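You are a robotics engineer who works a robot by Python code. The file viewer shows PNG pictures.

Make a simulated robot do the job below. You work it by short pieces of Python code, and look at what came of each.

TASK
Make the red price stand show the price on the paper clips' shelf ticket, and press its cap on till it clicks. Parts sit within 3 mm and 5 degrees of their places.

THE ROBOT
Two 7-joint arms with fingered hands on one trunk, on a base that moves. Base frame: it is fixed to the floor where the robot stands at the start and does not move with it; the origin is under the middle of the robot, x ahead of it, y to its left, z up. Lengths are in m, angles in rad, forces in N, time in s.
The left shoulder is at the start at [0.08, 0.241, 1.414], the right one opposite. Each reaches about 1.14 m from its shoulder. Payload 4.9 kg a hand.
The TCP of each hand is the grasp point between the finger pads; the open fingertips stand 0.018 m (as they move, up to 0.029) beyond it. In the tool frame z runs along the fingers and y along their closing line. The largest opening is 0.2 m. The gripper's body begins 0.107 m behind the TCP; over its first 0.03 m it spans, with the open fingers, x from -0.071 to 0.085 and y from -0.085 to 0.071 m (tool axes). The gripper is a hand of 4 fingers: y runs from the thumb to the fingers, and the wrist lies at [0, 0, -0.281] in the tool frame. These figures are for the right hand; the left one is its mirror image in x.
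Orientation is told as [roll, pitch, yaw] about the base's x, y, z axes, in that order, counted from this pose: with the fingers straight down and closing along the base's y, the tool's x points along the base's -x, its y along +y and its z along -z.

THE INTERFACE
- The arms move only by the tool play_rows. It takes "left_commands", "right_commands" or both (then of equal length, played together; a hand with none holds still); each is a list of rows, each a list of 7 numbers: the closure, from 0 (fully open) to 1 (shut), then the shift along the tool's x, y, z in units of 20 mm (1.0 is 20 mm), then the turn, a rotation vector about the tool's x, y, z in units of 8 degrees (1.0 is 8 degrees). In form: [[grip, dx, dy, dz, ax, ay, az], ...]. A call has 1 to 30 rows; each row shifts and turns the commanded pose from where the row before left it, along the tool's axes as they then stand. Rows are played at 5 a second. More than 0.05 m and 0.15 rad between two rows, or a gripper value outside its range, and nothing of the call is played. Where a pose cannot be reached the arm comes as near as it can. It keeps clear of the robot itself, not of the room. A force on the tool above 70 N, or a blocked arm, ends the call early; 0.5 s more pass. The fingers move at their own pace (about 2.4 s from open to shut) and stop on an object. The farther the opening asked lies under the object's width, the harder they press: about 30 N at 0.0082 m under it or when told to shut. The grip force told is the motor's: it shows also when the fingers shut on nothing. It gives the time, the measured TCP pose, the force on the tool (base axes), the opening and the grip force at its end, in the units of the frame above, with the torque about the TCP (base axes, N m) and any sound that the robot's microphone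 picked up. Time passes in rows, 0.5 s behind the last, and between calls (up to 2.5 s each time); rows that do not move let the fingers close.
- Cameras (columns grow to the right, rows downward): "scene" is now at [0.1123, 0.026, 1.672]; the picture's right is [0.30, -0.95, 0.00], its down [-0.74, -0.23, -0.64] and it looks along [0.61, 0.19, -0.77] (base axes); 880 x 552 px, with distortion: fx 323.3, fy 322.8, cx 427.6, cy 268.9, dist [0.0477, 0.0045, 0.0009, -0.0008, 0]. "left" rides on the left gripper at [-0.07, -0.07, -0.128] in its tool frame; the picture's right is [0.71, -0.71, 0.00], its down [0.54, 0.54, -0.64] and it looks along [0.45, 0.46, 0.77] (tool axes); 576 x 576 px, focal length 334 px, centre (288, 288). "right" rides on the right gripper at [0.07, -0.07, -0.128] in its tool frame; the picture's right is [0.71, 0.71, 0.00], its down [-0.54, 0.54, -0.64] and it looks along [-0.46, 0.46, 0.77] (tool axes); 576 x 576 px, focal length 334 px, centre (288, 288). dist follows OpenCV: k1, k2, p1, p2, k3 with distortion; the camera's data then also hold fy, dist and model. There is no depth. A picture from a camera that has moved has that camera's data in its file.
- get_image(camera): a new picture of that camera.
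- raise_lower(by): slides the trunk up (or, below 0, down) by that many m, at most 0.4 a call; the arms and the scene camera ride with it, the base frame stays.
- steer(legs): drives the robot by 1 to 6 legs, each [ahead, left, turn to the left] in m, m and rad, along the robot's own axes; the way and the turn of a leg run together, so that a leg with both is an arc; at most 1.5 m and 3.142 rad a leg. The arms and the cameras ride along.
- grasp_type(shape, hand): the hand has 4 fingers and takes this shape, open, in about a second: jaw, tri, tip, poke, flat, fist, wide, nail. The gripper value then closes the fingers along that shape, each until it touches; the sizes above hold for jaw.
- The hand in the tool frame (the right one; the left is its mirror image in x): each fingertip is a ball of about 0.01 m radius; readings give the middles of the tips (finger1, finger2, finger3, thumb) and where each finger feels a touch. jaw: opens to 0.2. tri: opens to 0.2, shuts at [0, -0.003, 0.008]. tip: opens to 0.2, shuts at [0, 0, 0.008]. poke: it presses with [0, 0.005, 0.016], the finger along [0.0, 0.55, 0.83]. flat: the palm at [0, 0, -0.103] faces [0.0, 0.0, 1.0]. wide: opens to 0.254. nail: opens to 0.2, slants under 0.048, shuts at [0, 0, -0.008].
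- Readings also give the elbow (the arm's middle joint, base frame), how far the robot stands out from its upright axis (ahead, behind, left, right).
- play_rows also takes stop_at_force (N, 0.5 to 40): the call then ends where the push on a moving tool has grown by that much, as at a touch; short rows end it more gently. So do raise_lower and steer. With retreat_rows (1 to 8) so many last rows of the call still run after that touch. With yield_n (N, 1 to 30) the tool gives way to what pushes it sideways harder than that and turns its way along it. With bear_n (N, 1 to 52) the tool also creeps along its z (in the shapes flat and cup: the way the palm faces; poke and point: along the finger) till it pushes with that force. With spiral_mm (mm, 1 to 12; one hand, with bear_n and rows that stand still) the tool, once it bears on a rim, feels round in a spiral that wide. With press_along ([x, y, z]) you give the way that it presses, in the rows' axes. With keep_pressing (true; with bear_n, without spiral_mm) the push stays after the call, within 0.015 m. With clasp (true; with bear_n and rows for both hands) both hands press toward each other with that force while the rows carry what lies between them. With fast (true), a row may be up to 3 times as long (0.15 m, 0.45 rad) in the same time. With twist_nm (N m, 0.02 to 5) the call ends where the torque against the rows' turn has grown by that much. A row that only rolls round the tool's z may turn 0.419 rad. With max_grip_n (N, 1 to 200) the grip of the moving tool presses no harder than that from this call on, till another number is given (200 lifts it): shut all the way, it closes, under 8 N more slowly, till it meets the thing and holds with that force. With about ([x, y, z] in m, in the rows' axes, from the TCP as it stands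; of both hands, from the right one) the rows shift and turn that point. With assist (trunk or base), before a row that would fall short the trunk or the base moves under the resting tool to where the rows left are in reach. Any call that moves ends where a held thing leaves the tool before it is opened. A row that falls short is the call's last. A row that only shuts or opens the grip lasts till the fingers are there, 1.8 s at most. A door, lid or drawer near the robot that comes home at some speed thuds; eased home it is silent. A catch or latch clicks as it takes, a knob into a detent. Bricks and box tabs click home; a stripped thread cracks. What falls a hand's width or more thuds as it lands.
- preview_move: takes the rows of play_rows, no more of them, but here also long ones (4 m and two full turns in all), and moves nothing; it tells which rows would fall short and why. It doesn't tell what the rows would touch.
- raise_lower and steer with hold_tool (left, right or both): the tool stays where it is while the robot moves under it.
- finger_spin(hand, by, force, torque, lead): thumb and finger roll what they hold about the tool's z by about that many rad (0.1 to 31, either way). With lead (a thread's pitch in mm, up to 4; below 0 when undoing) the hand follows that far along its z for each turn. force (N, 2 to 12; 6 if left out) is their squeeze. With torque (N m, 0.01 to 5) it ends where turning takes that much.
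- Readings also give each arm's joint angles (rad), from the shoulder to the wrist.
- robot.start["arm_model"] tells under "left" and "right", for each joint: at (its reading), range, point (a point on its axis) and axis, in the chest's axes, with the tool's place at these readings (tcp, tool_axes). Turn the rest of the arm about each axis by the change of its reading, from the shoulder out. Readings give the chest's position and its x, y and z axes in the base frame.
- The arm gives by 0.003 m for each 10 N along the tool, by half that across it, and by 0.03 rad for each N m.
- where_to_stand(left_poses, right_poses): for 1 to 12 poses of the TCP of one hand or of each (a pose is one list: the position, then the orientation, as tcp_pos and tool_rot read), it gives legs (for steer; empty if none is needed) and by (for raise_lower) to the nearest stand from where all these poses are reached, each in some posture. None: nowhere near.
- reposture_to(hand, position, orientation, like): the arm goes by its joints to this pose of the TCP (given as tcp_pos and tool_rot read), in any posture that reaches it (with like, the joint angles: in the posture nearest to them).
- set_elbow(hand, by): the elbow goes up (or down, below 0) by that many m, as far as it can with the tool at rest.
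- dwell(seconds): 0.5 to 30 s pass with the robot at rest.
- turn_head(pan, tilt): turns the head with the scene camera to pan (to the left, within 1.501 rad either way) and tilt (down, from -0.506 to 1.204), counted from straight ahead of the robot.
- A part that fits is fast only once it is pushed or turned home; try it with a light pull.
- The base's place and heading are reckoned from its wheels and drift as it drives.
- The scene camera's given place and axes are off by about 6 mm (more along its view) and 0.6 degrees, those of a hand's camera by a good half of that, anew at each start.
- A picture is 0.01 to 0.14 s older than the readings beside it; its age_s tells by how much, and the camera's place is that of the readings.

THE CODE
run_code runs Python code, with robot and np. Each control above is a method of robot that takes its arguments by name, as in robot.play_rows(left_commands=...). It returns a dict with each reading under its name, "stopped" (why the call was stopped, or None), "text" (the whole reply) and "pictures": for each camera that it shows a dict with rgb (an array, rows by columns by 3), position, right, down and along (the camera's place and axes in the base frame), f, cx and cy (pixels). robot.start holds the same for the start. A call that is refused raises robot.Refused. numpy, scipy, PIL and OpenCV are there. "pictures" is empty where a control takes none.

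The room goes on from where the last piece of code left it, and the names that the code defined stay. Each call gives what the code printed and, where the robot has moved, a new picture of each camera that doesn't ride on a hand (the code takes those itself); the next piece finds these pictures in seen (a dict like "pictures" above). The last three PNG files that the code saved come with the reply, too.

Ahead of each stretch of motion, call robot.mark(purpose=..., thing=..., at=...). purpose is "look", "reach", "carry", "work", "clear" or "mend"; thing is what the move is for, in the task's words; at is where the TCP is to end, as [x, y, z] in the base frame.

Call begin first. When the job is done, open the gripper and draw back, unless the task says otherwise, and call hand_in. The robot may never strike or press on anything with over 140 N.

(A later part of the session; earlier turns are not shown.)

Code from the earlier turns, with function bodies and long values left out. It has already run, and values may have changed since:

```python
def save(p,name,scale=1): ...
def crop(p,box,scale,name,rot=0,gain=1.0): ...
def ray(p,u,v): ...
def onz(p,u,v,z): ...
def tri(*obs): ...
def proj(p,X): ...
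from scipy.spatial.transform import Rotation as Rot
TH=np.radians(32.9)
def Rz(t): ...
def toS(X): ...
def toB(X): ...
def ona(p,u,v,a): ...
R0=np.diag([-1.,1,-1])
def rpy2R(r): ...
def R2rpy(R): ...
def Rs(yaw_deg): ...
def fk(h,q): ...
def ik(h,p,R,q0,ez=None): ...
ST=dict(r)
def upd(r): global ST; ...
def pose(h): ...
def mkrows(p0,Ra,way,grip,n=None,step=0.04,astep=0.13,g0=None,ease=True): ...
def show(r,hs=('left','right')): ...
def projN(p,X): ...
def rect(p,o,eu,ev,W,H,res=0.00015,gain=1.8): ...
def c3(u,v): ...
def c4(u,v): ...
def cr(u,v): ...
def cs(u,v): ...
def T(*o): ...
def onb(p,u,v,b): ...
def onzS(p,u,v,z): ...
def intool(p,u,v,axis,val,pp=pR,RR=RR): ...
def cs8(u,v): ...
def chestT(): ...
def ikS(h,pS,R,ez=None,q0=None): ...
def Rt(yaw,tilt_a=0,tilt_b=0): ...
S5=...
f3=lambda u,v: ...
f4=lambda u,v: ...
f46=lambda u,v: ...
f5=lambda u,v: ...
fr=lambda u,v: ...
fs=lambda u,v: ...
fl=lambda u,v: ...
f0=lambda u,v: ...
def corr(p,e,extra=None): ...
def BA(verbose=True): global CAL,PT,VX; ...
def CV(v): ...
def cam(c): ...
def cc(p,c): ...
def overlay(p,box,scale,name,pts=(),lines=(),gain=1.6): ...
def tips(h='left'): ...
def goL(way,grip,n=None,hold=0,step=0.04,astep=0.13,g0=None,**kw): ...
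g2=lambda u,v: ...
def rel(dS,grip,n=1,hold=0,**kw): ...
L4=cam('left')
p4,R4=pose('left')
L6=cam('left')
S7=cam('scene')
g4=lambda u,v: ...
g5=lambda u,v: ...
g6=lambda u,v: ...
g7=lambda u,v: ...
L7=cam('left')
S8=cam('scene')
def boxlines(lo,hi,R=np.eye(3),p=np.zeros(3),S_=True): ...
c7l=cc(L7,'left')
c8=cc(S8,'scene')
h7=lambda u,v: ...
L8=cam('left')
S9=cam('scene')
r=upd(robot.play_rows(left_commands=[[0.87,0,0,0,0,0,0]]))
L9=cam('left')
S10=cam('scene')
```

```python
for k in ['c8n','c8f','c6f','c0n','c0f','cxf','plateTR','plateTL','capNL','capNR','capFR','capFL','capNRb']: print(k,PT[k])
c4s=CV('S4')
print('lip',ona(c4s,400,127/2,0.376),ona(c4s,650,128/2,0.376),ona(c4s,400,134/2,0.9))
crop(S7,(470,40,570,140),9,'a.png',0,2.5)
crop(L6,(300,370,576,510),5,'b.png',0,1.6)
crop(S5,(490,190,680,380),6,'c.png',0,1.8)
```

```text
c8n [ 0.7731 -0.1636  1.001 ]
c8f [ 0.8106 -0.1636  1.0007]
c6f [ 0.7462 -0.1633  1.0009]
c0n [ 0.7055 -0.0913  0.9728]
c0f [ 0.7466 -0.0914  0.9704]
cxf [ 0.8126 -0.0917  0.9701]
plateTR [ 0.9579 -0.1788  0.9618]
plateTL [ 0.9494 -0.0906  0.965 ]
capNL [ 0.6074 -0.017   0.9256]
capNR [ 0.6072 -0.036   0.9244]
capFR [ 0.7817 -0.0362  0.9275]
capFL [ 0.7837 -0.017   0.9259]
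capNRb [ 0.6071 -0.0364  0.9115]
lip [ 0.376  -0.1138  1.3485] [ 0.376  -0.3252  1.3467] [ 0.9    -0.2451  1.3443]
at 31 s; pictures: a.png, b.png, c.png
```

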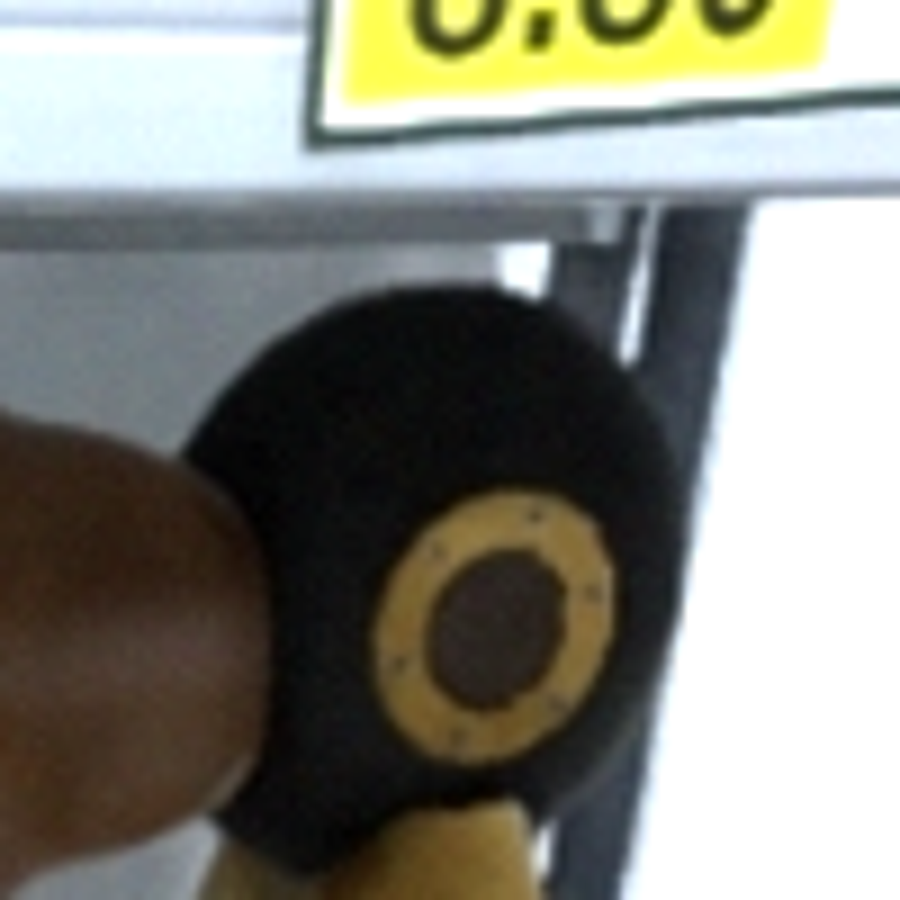

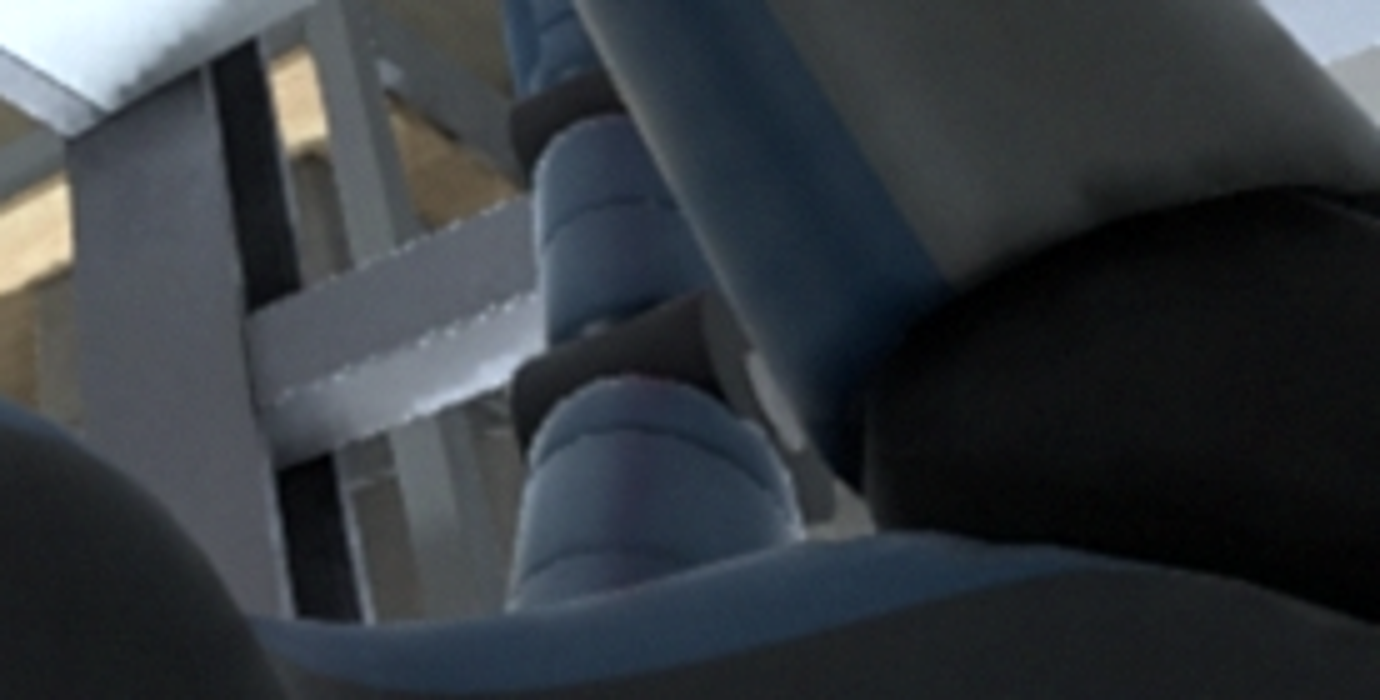

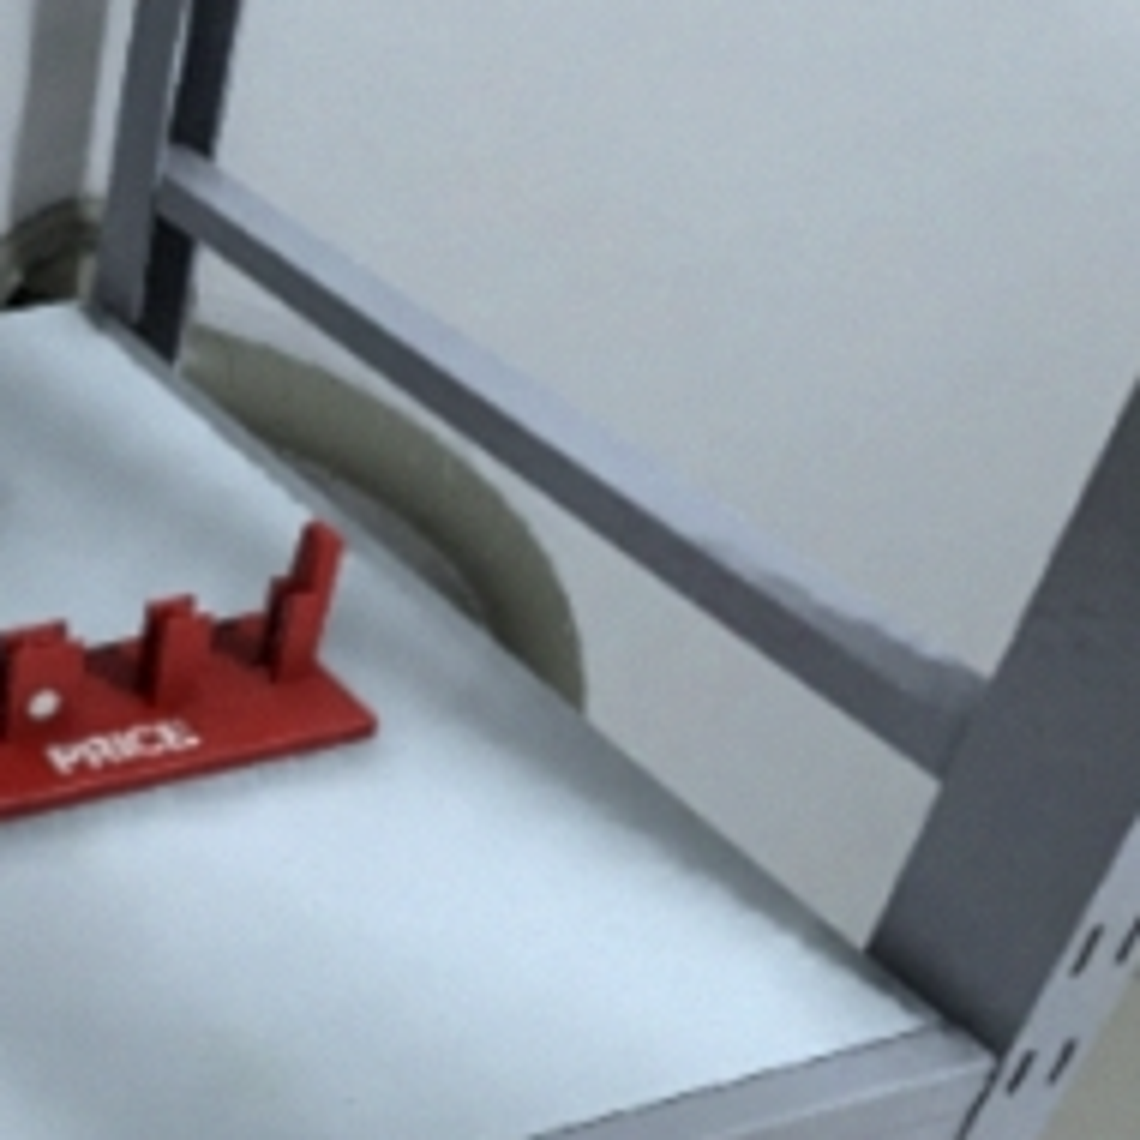

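```python
def lineA(obs):
    A=[];B=[]
    for p,u,v in obs:
        o,d=ray(p,u,v);o=toS(o);d=toS(d);n=np.array([d[2],-d[1]]);n/=np.linalg.norm(n);A.append(n);B.append(n@o[1:])
    x=np.linalg.lstsq(np.array(A),np.array(B),rcond=None)[0];return x,np.array(A)@x-B
c5s=CV('S5');c6=CV('L6')
print('brace top inner',lineA([(c6,300+262/5,370+412/5),(c6,300+535/5,370+292/5),(c5s,490+500/6,190+408/6),(c5s,490+968/6,190+717/6)]))
print('brace bottom inner',lineA([(c6,300+248/5,370+317/5),(c6,300+530/5,370+194/5),(c5s,490+195/6,190+238/6),(c5s,490+940/6,190+780/6)]))
robot.mark(purpose='reach',thing='digit card 8',at=toB([0.788,-0.1635,1.0025]).tolist())
way=[([0.589,-0.32,1.013],Rt(88)),([0.595,-0.20,1.016],Rt(12)),([0.61,-0.1635,1.016],Rt(0)),([0.69,-0.1635,1.014],Rt(0)),([0.775,-0.1635,1.010],Rt(0,7)),([0.786,-0.1635,1.006],Rt(0,8))]
p,R=pose('left')
rows=mkrows(p,R,[(toB(w[0]),w[1]) for w in way],0.86,step=0.03,astep=0.14)
pv=robot.preview_move(left_commands=rows);print(len(rows),pv['text'])
if pv['text'].startswith('every row is in reach'):
    r=upd(robot.play_rows(left_commands=rows));show(r,('left',));print(ST['left_fingertips'])
    L10=cam('left');stL10=dict(ST)
    overlay(cc(L10,'left'),(60,0,460,400),3,'a.png',pts=[tips()[1],tips()[3]]+[toB(PT[k]) for k in ['c8n','c8f','c6n','c6f','c0n','c0f','cxf','capFR','capFL','rackBL']])
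```

```text
brace top inner (array([-0.5726,  0.9784]), array([-0.0006,  0.0007,  0.0014, -0.0015]))
brace bottom inner (array([-0.5681,  0.9602]), array([ 0.0003, -0.0002, -0.0004,  0.0004]))
19 every row is in reach
left fingertips at the last pose, as now bent (base frame): [[0.871, 0.368, 0.996], [0.737, 0.309, 0.999], [0.632, 0.214, 1.038], [0.762, 0.27, 0.999]]
stopped None t 35.2
left tcpS [ 0.7877 -0.1646  1.0072] rpyS [0.11 8.37 0.05] F [ 0.5 -0.1 -0.3] M [ 0.05  0.02 -0.02] w 0.0274 gf 0.0 elbowS [0.6285 0.1891 1.1955] q [0.744, 1.85, -1.429, 1.288, -1.203, 1.834, -0.377]
   left joints allow a turn about the tool's z of [2.618, -3.316]
[[-0.1451, -0.0003, -0.013], [-0.0003, 0.0227, 0.0079], [0.1459, -0.0006, -0.0128], [-0.0001, -0.0241, 0.0082]]
at 35 s; pictures: scene, a.png
```

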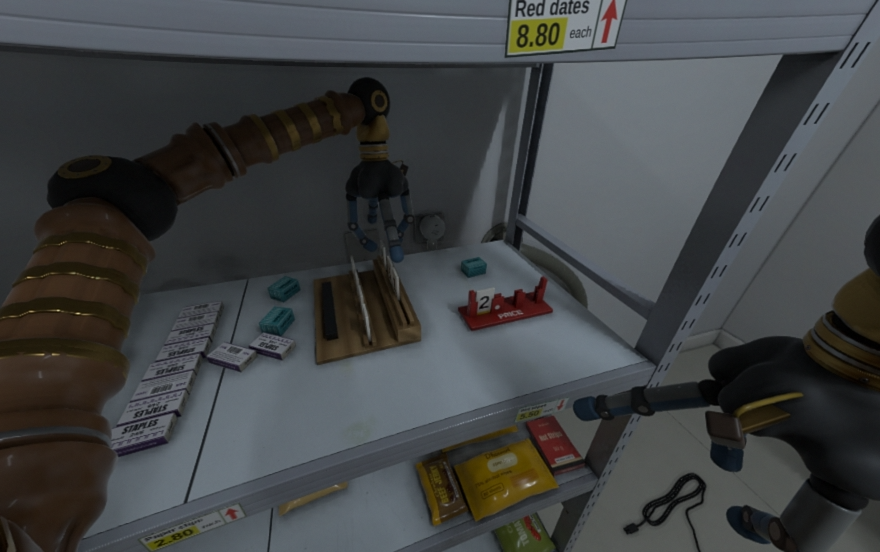

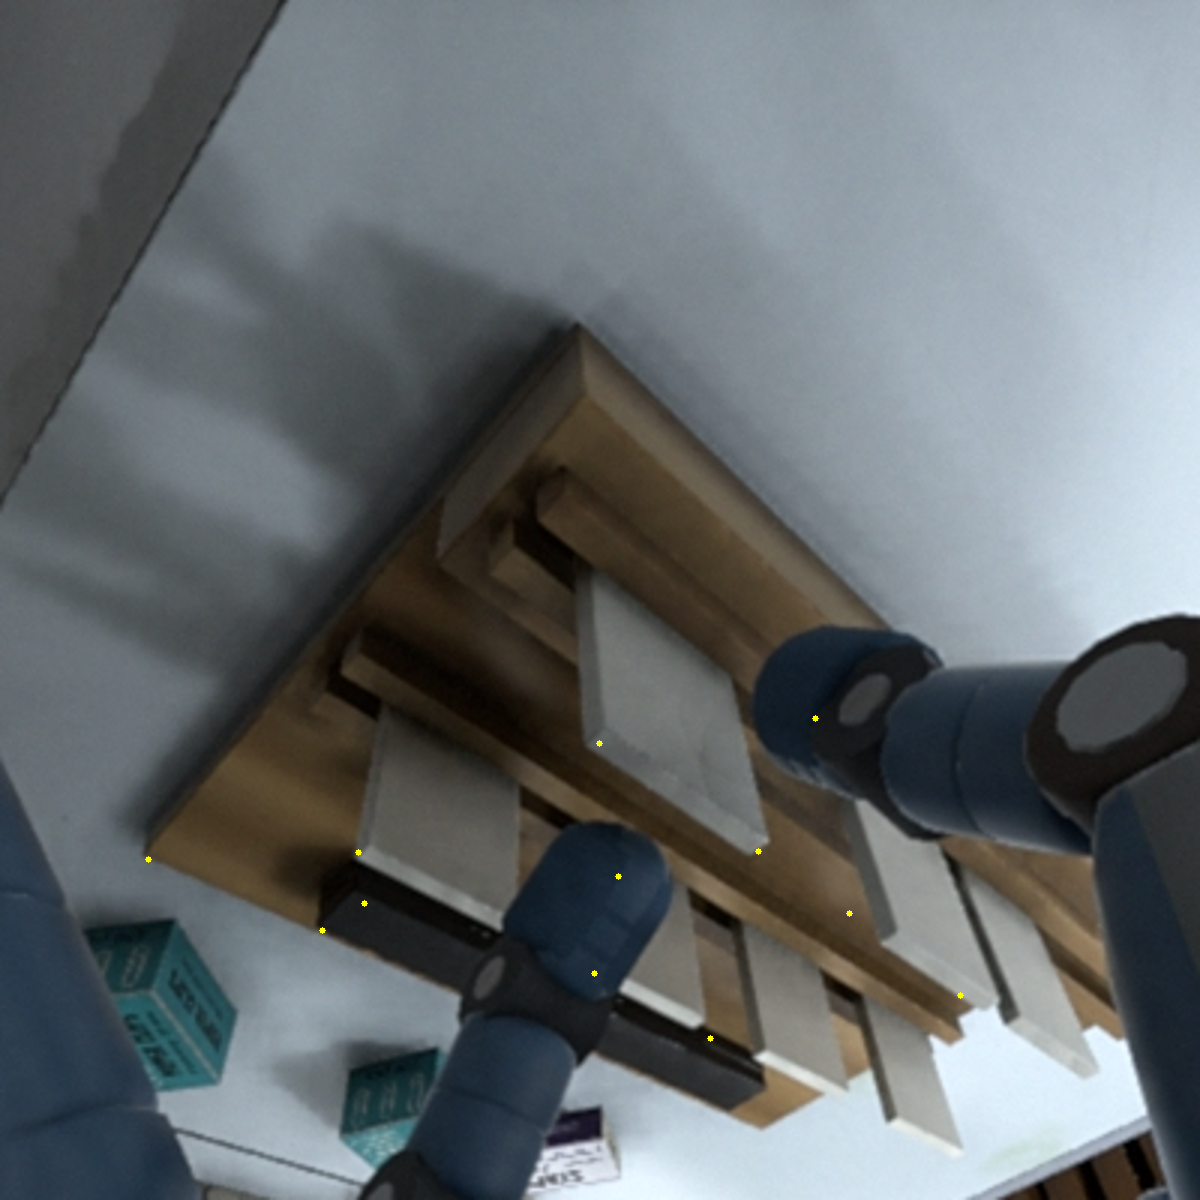

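```python
p,R=pose('left');d=R.T@toB([0.002,0.0008,-0.0052])/0.02
r=upd(robot.play_rows(left_commands=[[0.88]+d.tolist()+[0,0,0],[1,0,0,0,0,0,0]],max_grip_n=12));show(r,('left',));print(ST['left_fingertips'])
if ST['left_gripper_force']>5 and ST.get('left_touch') is not None:
    robot.mark(purpose='carry',thing='digit card 8',at=toB([0.61,-0.384,1.017]).tolist())
    rel([0,0,0.0155],1.0,n=2);print(ST['left_fingertips'])
L11=cam('left');stL11=dict(ST)
overlay(cc(L11,'left'),(130,100,450,420),4,'a.png',pts=[tips()[1],tips()[3]])
```

```text
stopped None t 36.9
left tcpS [ 0.7904 -0.1626  1.0013] rpyS [ 0.11  8.14 -0.13] F [ 0.9 -0.7  0.1] M [-0.01  0.04  0.02] w 0.0028 gf 12.3 elbowS [0.6275 0.1931 1.1939] q [0.745, 1.845, -1.435, 1.286, -1.21, 1.827, -0.384]
   left_touch [None, [-0.0003, 0.0037, 0.0071], None, [0.0002, -0.0014, 0.0088]]
   left joints allow a turn about the tool's z of [2.618, -3.316]
[[-0.1389, 0.0007, -0.0064], [-0.0003, 0.0101, 0.0075], [0.1431, 0.0004, -0.0101], [-0.0001, -0.0088, 0.0072]]
stopped None t 37.9
left tcpS [ 0.7915 -0.163   1.017 ] rpyS [ 0.11  8.14 -0.13] F [-0.1  0.3 -0.6] M [0.01 0.04 0.01] w 0.0022 gf 11.9 elbowS [0.6245 0.188  1.196 ] q [0.74, 1.861, -1.424, 1.269, -1.199, 1.845, -0.387]
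   left_touch [None, [-0.0002, 0.0029, 0.0072], None, [0.0004, -0.0024, 0.0077]]
   left joints allow a turn about the tool's z of [2.618, -3.142]
[[-0.1279, 0.0004, 0.0011], [0.0005, 0.0104, 0.0071], [0.1183, -0.0004, 0.0048], [-0.0001, -0.0088, 0.0072]]
at 38 s; pictures: scene, a.png
```

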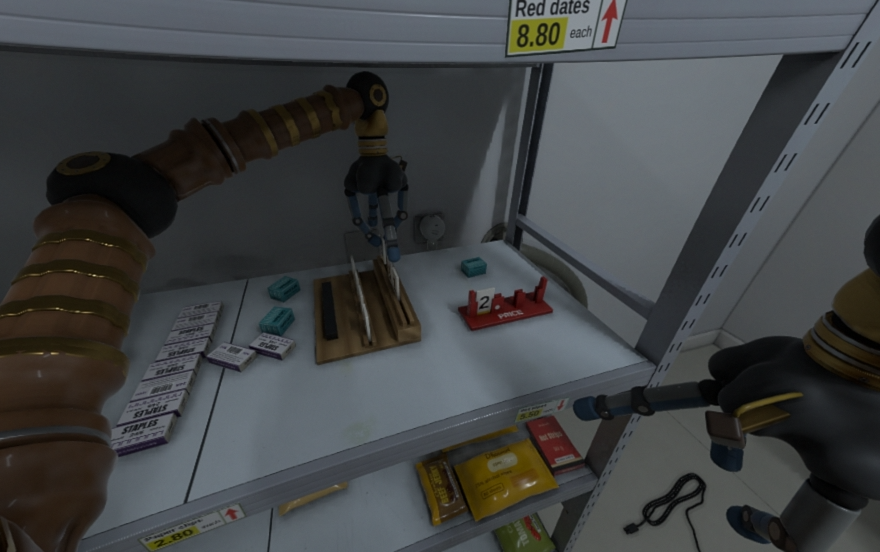

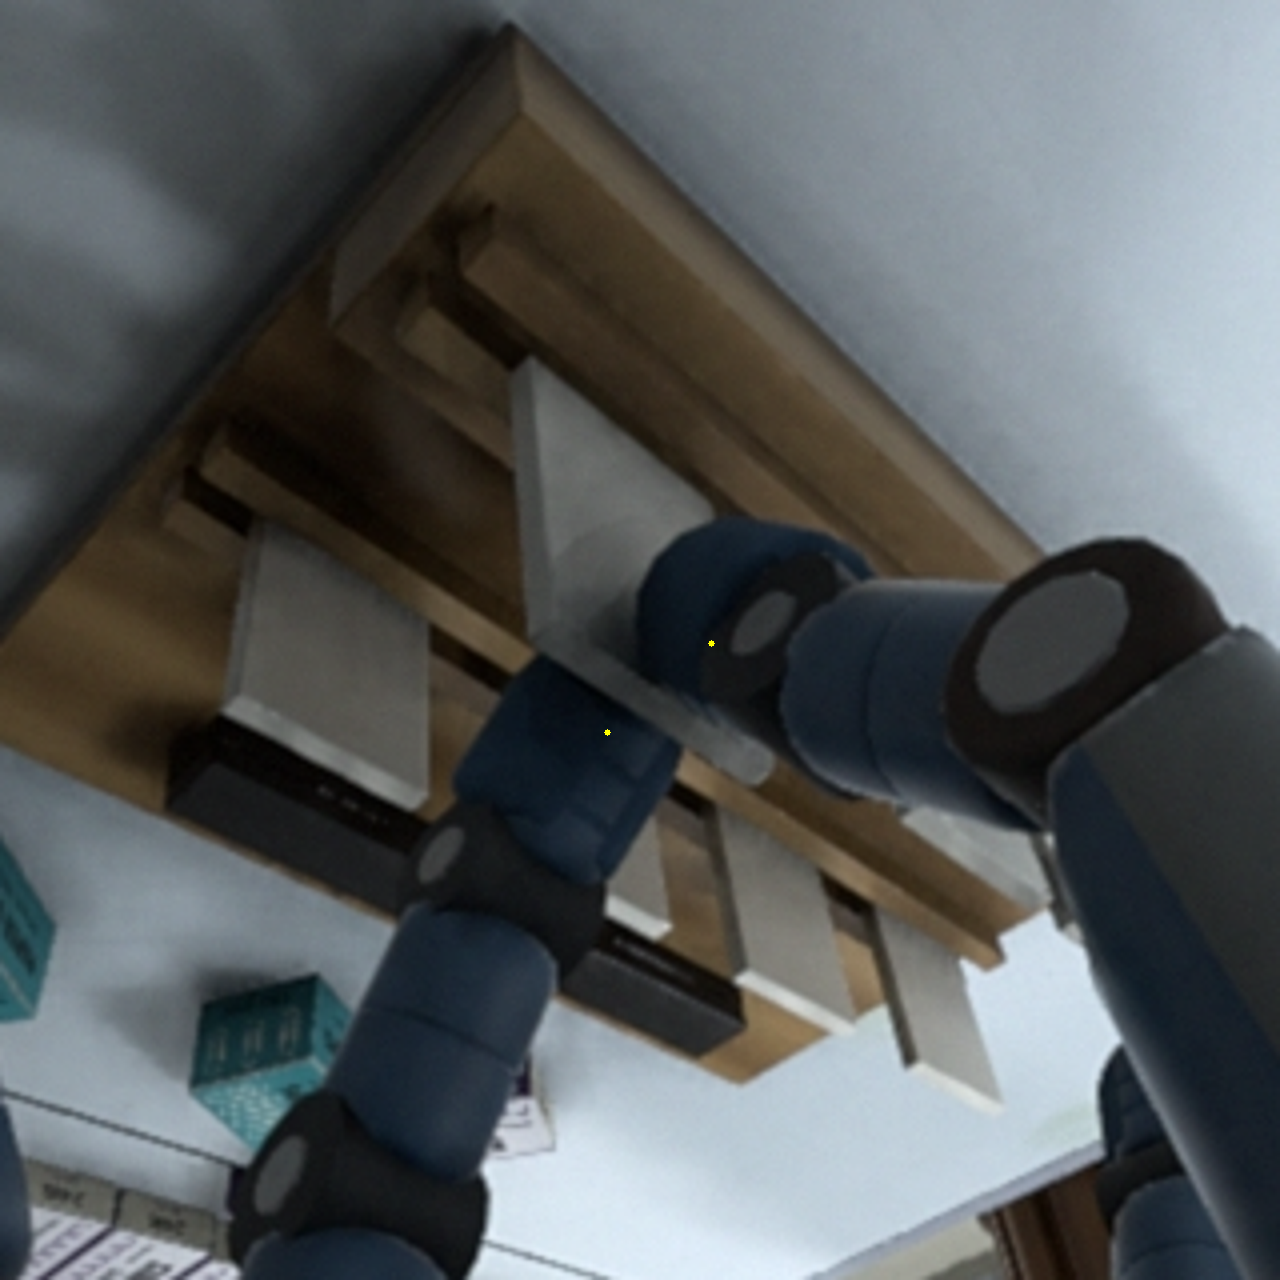

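```python
p11,R11=pose('left');c11=cc(L11,'left')
for nm,u,v,y in [('top far back',548,622,-0.001),('top far front',528,645,0.003),('top near back',778,765,-0.001),('top near front',756,787,0.003),('bot far back',532,355,-0.001),('bot far front',510,373,0.003),('bot edge',715,515,-0.001)]:
    X=intool(c11,130+u/4,100+v/4,1,y,p11,R11);print(nm,X,toS(R11@X))
c4v=cc(L4,'left')
for nm,u,v,y in [('2: top far back',555,612,-0.001),('2: top near back',777,785,-0.001),('2: bot far back',573,392,-0.001)]:
    X=intool(c4v,130+u/4,100+v/4,1,y,p4,R4);print(nm,X,toS(R4@X))
```

```text
top far back [-0.0199 -0.001  -0.0004] [ 0.0198 -0.001  -0.0024]
top far front [-0.0195  0.003  -0.0005] [ 0.0193  0.003  -0.0022]
top near back [ 0.0216 -0.001   0.0082] [-0.0225 -0.0009 -0.0051]
top near front [0.0214 0.003  0.0069] [-0.0222  0.0031 -0.0037]
bot far back [-0.0269 -0.001   0.063 ] [ 0.0177 -0.0009 -0.0662]
bot far front [-0.0276  0.003   0.0618] [ 0.0186  0.0031 -0.0651]
bot edge [ 0.0135 -0.001   0.065 ] [-0.0226 -0.0008 -0.0625]
2: top far back [-0.0196 -0.001  -0.0019] [ 0.0196 -0.001   0.002 ]
2: top near back [ 0.0189 -0.001  -0.0011] [-0.019 -0.001  0.001]
2: bot far back [-0.0192 -0.001   0.0569] [ 0.0195 -0.001  -0.0568]
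at 38 s; pictures: none, as the robot has not moved
```

```python
def Rc(yaw,t): return Rz(TH+np.radians(yaw))@Rot.from_rotvec([0,np.radians(t),0]).as_matrix()@R0
robot.mark(purpose='carry',thing='digit card 8',at=toB([0.5888,-0.3848,1.017]).tolist())
goL([([0.775,-0.215,1.018],Rc(8,8.1)),([0.69,-0.335,1.018],Rc(55,8.1)),([0.615,-0.383,1.018],Rc(88,8.1)),([0.589,-0.3848,1.017],Rc(90,8.1))],1.0,step=0.03,astep=0.13)
print(ST['left_fingertips'])
L12=cam('left');stL12=dict(ST);S11=cam('scene')
crop(L12,(190,110,370,310),6,'a.png',0,2.2)
crop(S11,(450,255,560,335),12,'b.png',0,2)
```

```text
stopped None t 41.4
left tcpS [ 0.5868 -0.387   1.0174] rpyS [ 0.06  7.91 90.  ] F [ 0.7 -0.9  0.3] M [-0.01 -0.01  0.02] w 0.0022 gf 12.1 elbowS [0.6058 0.0601 1.2214] q [0.44, 1.92, -1.424, 1.538, -1.244, 1.581, 1.724]
   left_touch [None, [0.0002, 0.0026, 0.0077], None, [0.0003, -0.0021, 0.0068]]
   left joints allow a turn about the tool's z of [4.712, -1.396]
[[-0.1279, 0.0004, 0.0011], [0.0005, 0.0104, 0.0071], [0.1162, 0.0004, 0.0061], [-0.0001, -0.0088, 0.0072]]
at 41 s; pictures: scene, a.png, b.png
```

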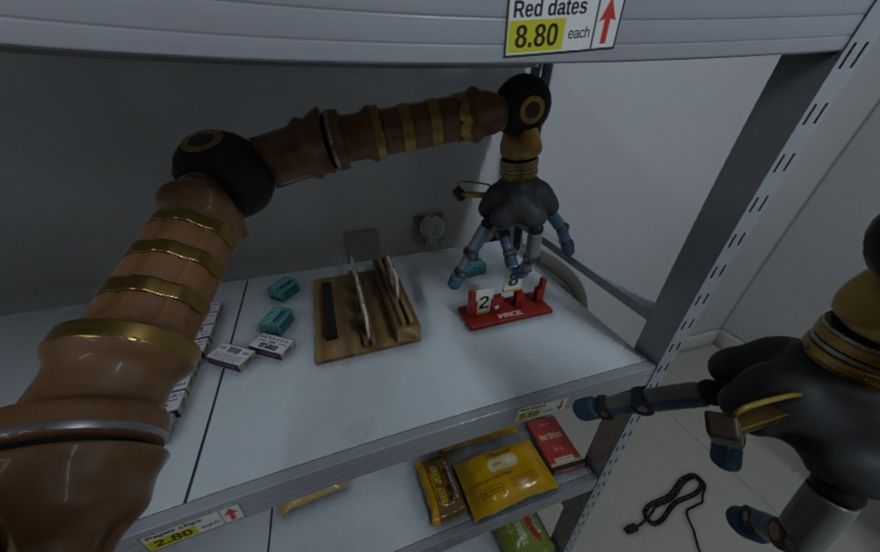

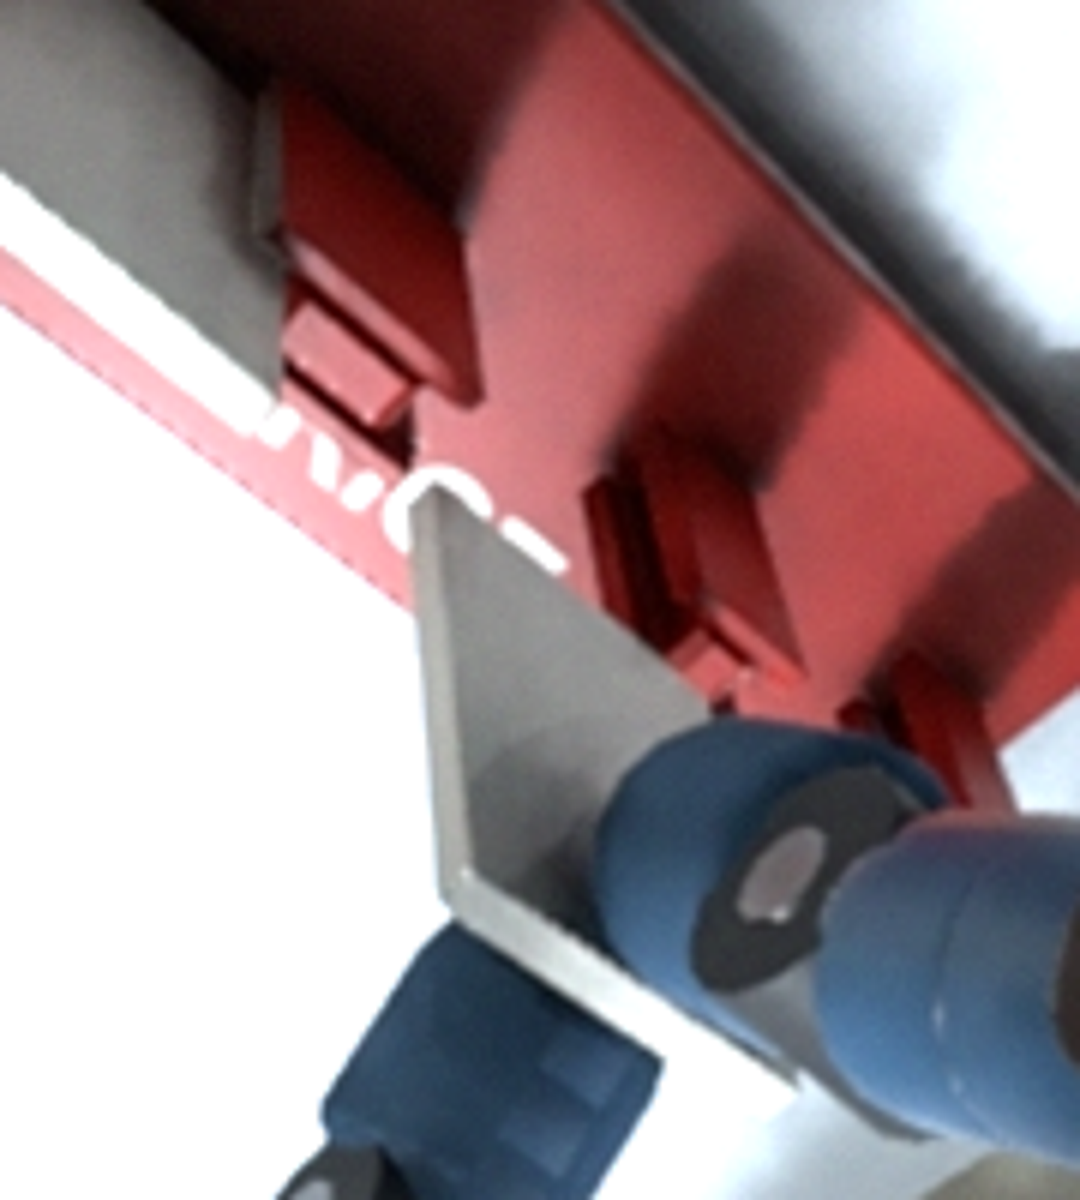

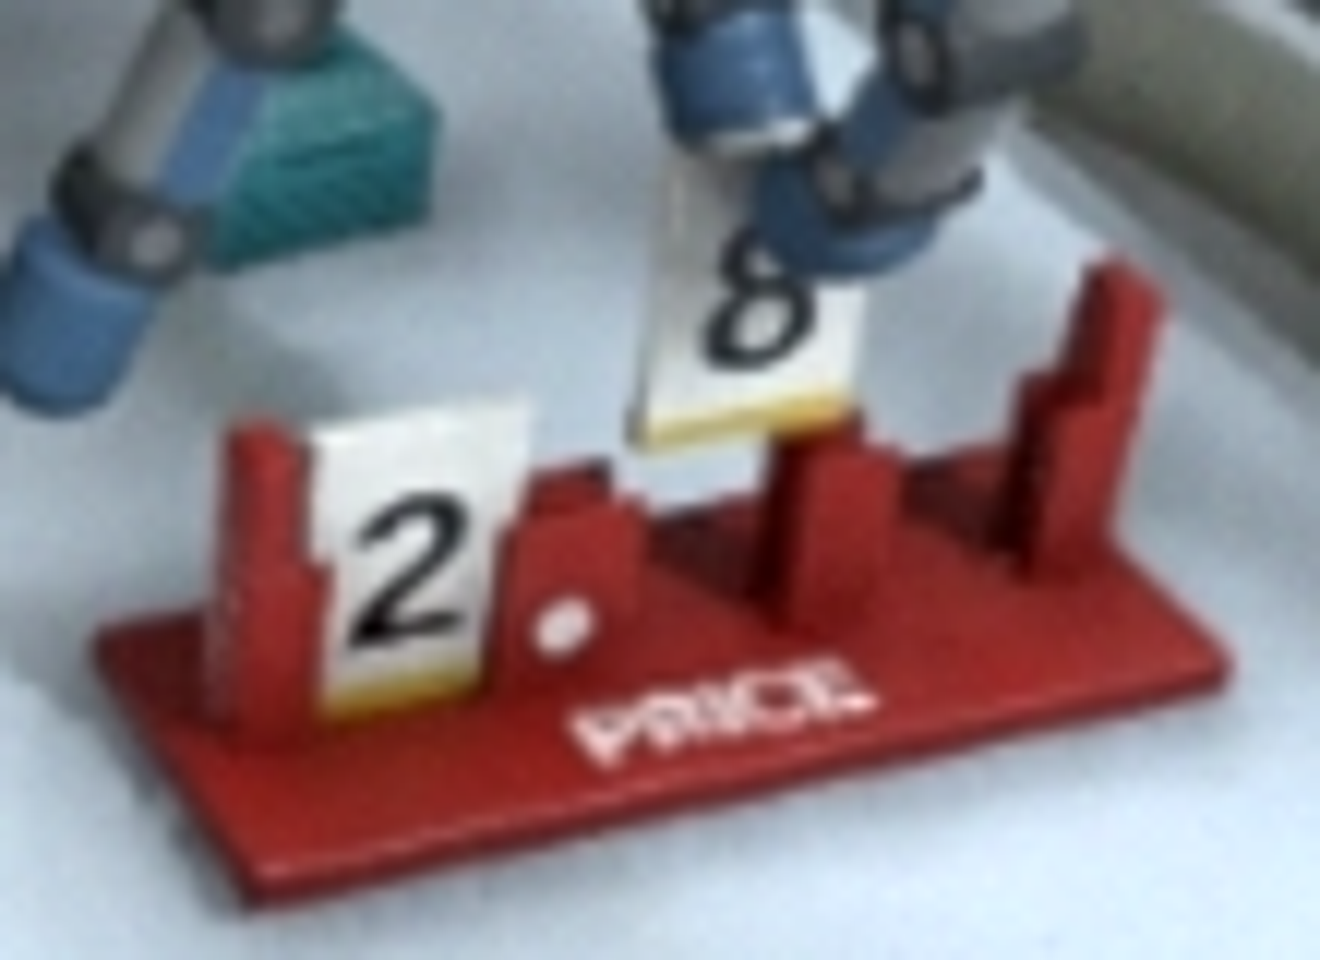

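```python
cl=cc(L12,'left');cS=cc(S11,'scene')
h=lambda u,v:(cl,190+u/6,110+v/6)
s_=lambda u,v:(cS,450+u/12,255+v/12)
print('card BL back',[onzS(*h(435,483),z) for z in (0.954,0.956,0.958)],'front',onzS(*h(411,505),0.957),'edge',onzS(*h(708,712),0.957))
print('tri front corner',T(h(411,505),s_(645,455)))
print('scene edge',ona(*s_(645,455),0.585),ona(*s_(845,415),0.585),'lip ref',ona(*s_(610,458),0.5945),ona(*s_(775,413),0.5945))
for nm,u,v,z in [('P1 back lip R',483,400,0.9502),('P1 back lip L',280,228,0.9502),('web R back',412,385,0.948),('web R front',383,428,0.948),('P2 back L',705,598,0.9502),('P2 back R',808,678,0.9502),('P2 web L back',700,630,0.948),('P2 web L front',668,665,0.948),('P2 web R back',742,665,0.948),('2 top R back',277,400,0.971)]:
    print(nm,onzS(*h(u,v),z))
print('top corner',onzS(*h(467,872),1.017),onzS(*h(440,897),1.017))
```

```text
card BL back [array([ 0.5853, -0.3706,  0.954 ]), array([ 0.586 , -0.3697,  0.956 ]), array([ 0.5868, -0.3689,  0.958 ])] front [ 0.583  -0.3692  0.957 ] edge [ 0.5858 -0.41    0.957 ]
tri front corner (array([ 0.5834, -0.369 ,  0.958 ]), array([0.2, 0.2]))
scene edge [ 0.585  -0.3703  0.9566] [ 0.585  -0.409   0.9566] lip ref [ 0.5945 -0.3699  0.9495] [ 0.5945 -0.4018  0.9521]
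P1 back lip R [ 0.5937 -0.3696  0.9502]
P1 back lip L [ 0.5935 -0.3443  0.9502]
web R back [ 0.5894 -0.3642  0.948 ]
web R front [ 0.584 -0.365  0.948]
P2 back L [ 0.5931 -0.403   0.9502]
P2 back R [ 0.5938 -0.4195  0.9502]
P2 web L back [ 0.5892 -0.4068  0.948 ]
P2 web L front [ 0.5837 -0.4075  0.948 ]
P2 web R back [ 0.5892 -0.4139  0.948 ]
2 top R back [ 0.5885 -0.3481  0.971 ]
top corner [ 0.5864 -0.3688  1.017 ] [ 0.5832 -0.3689  1.017 ]
at 41 s; pictures: none, as the robot has not moved
```

```python
robot.mark(purpose='carry',thing='digit card 8',at=toB([0.5888,-0.3837,0.971]).tolist())
rel([0.002,0.0033,-0.004],1.0,n=2)
L13=cam('left');stL13=dict(ST)
crop(L13,(190,110,370,310),6,'a.png',0,2.2)
```

```text
stopped None t 42.1
left tcpS [ 0.5882 -0.3836  1.0144] rpyS [ 0.17  7.91 89.88] F [ 0.4 -0.  -0.7] M [0.01 0.01 0.02] w 0.0022 gf 11.8 elbowS [0.6096 0.0664 1.2202] q [0.45, 1.915, -1.426, 1.548, -1.248, 1.574, 1.721]
   left_touch [None, [0.0, 0.0026, 0.0065], None, [-0.0001, -0.0018, 0.0074]]
   left joints allow a turn about the tool's z of [4.712, -1.396]
at 42 s; pictures: scene, a.png
```

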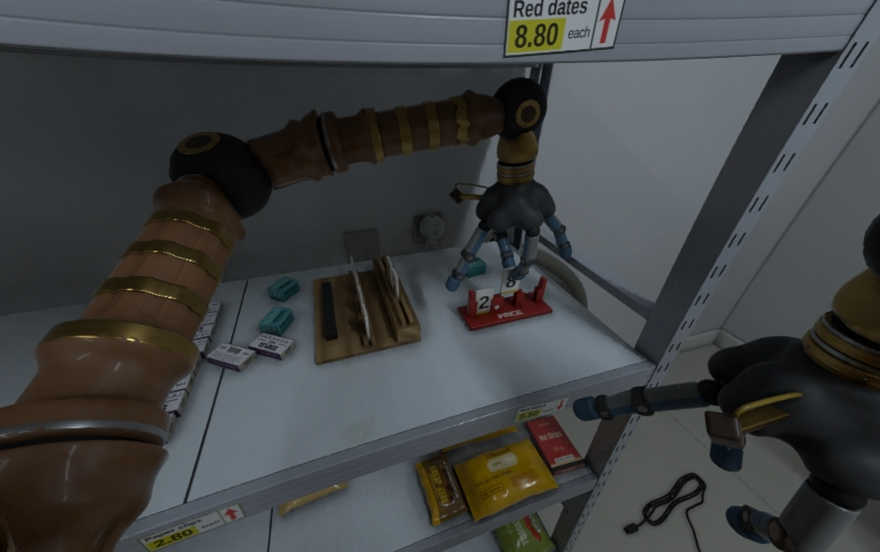

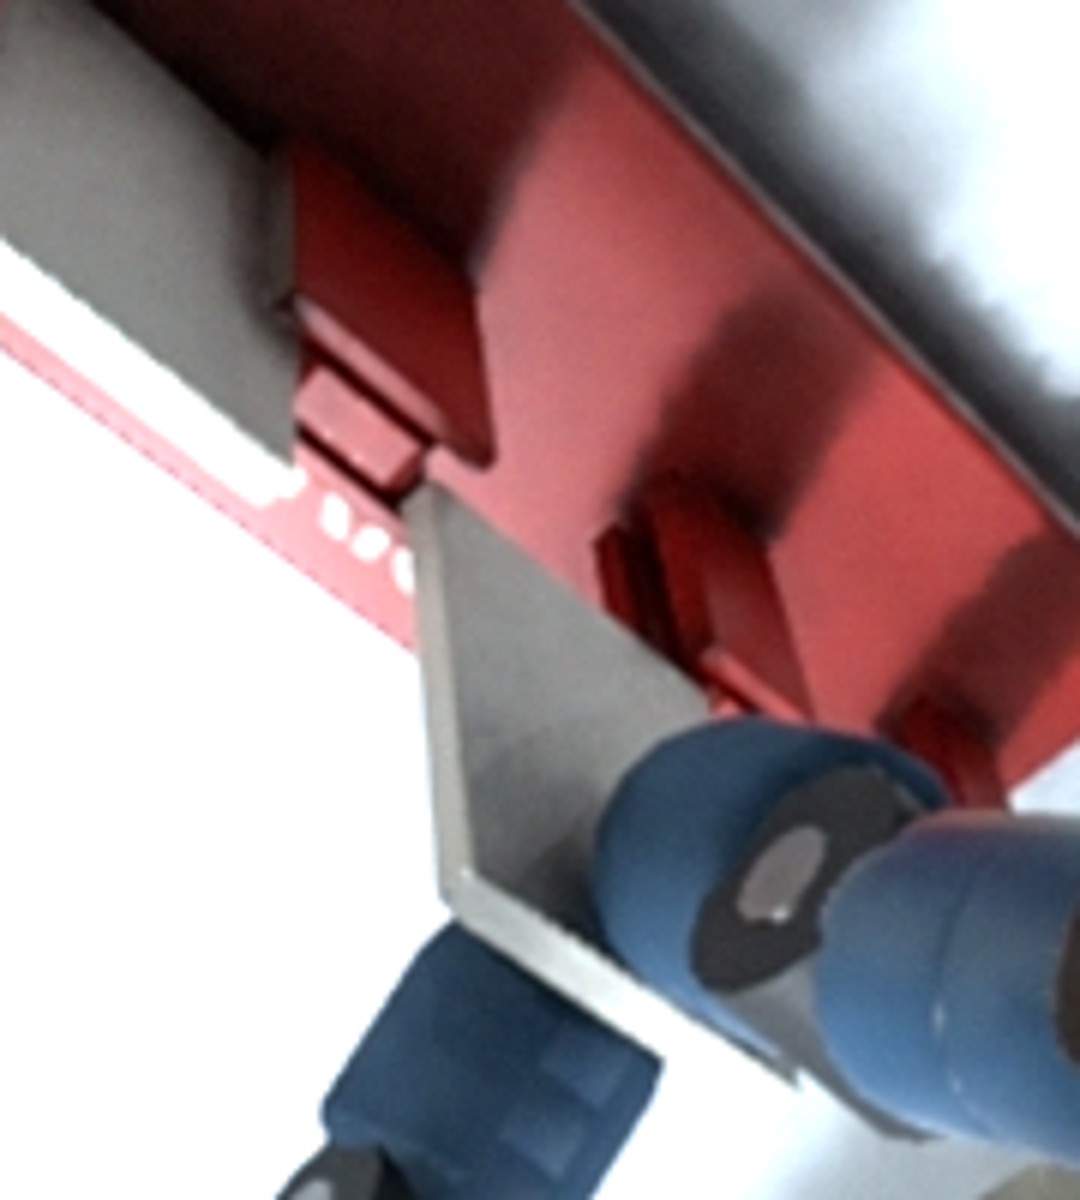

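```python
p,R=pose('left')
rows=[[1.0]+(R.T@toB([0.001,0,-0.003])/0.02).tolist()+[0,0,0]]+[[1.0]+(R.T@toB([0,0,-0.0046])/0.02).tolist()+[0,0,0]]*9
r=upd(robot.play_rows(left_commands=rows,stop_at_force=3));show(r,('left',));print(ST['left_fingertips'])
L14=cam('left');S12=cam('scene');stL14=dict(ST)
crop(L14,(190,110,370,310),5,'a.png',0,2.2)
crop(S12,(440,255,580,335),10,'b.png',0,2)
```

```text
stopped stopped in row 10 (left hand): the force on the tool changed by as much as was asked; the commanded pose now lies on the row's line, as far along as the tool got t 44.5
left tcpS [ 0.5884 -0.3828  0.9778] rpyS [ 0.17  7.91 89.88] F [-0.  -1.3  0. ] M [-0.06  0.    0.  ] w 0.0022 gf 12.3 elbowS [0.6176 0.071  1.2039] q [0.463, 1.88, -1.459, 1.593, -1.281, 1.529, 1.737]
   left_touch [None, [-0.0004, 0.0027, 0.0077], None, [0.0004, -0.0024, 0.0076]]
   left joints allow a turn about the tool's z of [4.712, -1.396]
   stopped in row 10 (left hand) the force on the tool changed by as much as was asked; the commanded pose now lies on the row's line, as far along as the tool got
[[-0.1279, 0.0004, 0.0011], [0.0005, 0.0104, 0.0071], [0.1162, 0.0004, 0.0061], [-0.0002, -0.0091, 0.008]]
at 45 s; pictures: scene, a.png, b.png
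```

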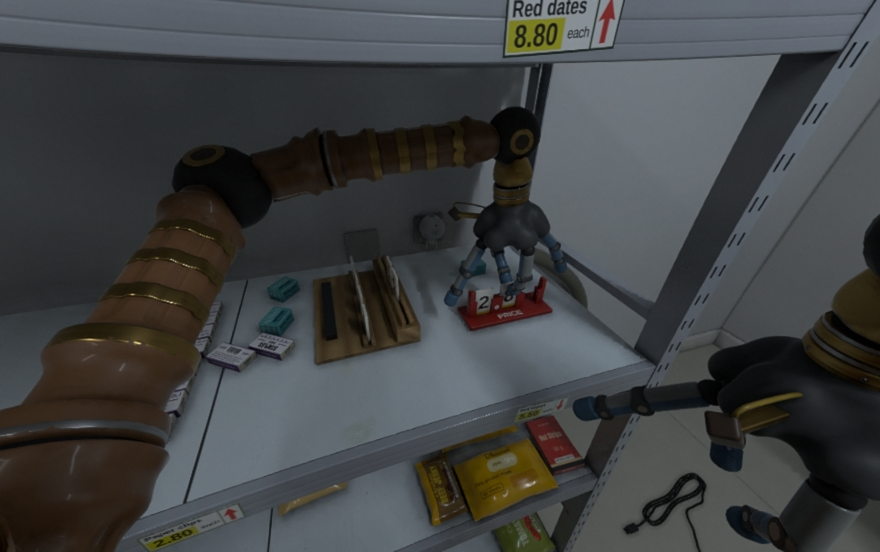

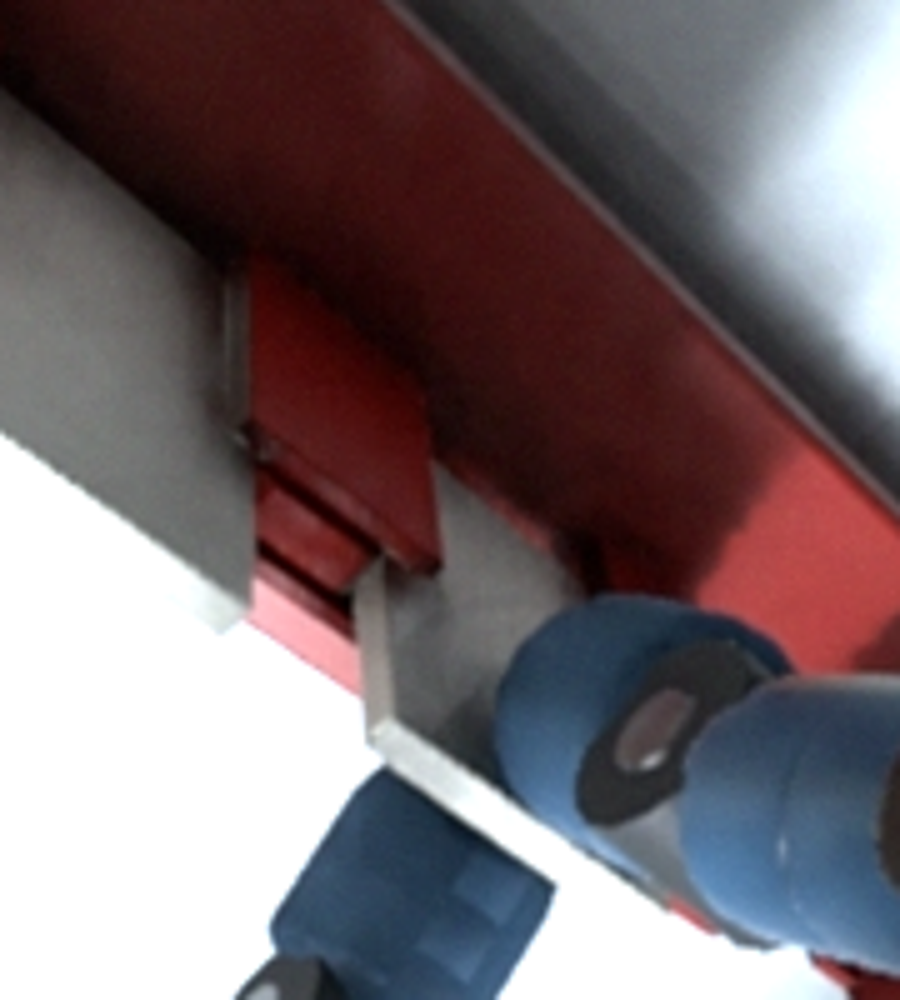

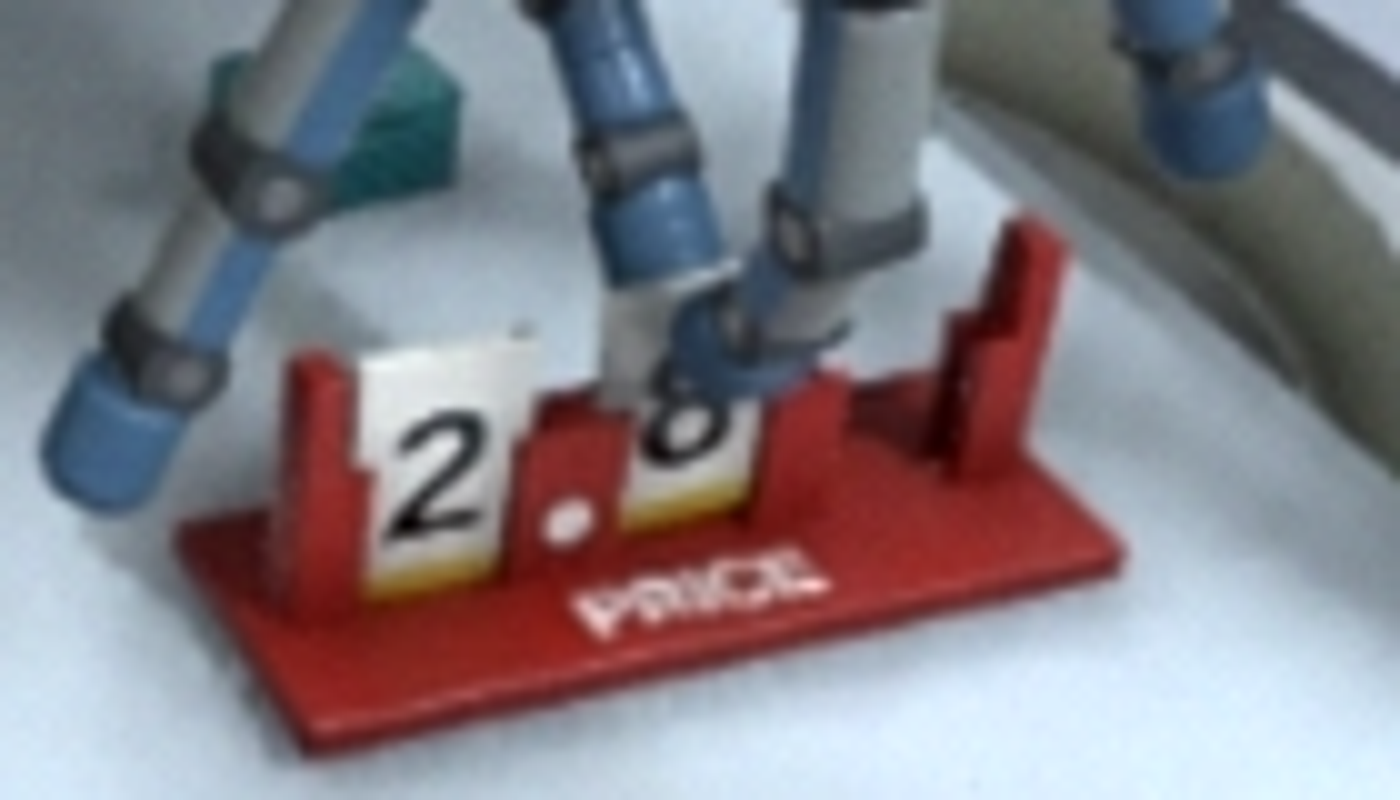

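```python
p,R=pose('left')
robot.mark(purpose='clear',thing='digit card 8',at=toB([0.5884,-0.3828,1.005]).tolist())
up=(R.T@toB([0,0,0.014])/0.02).tolist()
r=upd(robot.play_rows(left_commands=[[0.9,0,0,0,0,0,0],[0.9]+up+[0,0,0],[0.9]+up+[0,0,0]]));show(r,('left',))
L15=cam('left');stL15=dict(ST);S13=cam('scene')
crop(L15,(150,60,400,310),5,'a.png',0,2.0)
crop(S13,(440,255,580,335),10,'b.png',0,2)
```

```text
stopped None t 46.4
left tcpS [ 0.5897 -0.3809  1.0049] rpyS [ 0.17  7.91 89.88] F [ 0.5  0.  -0.7] M [ 0.03 -0.02  0.01] w 0.0194 gf 0.1 elbowS [0.6113 0.0663 1.2195] q [0.459, 1.909, -1.435, 1.562, -1.251, 1.562, 1.721]
   left joints allow a turn about the tool's z of [4.712, -1.396]
at 46 s; pictures: scene, a.png, b.png
```

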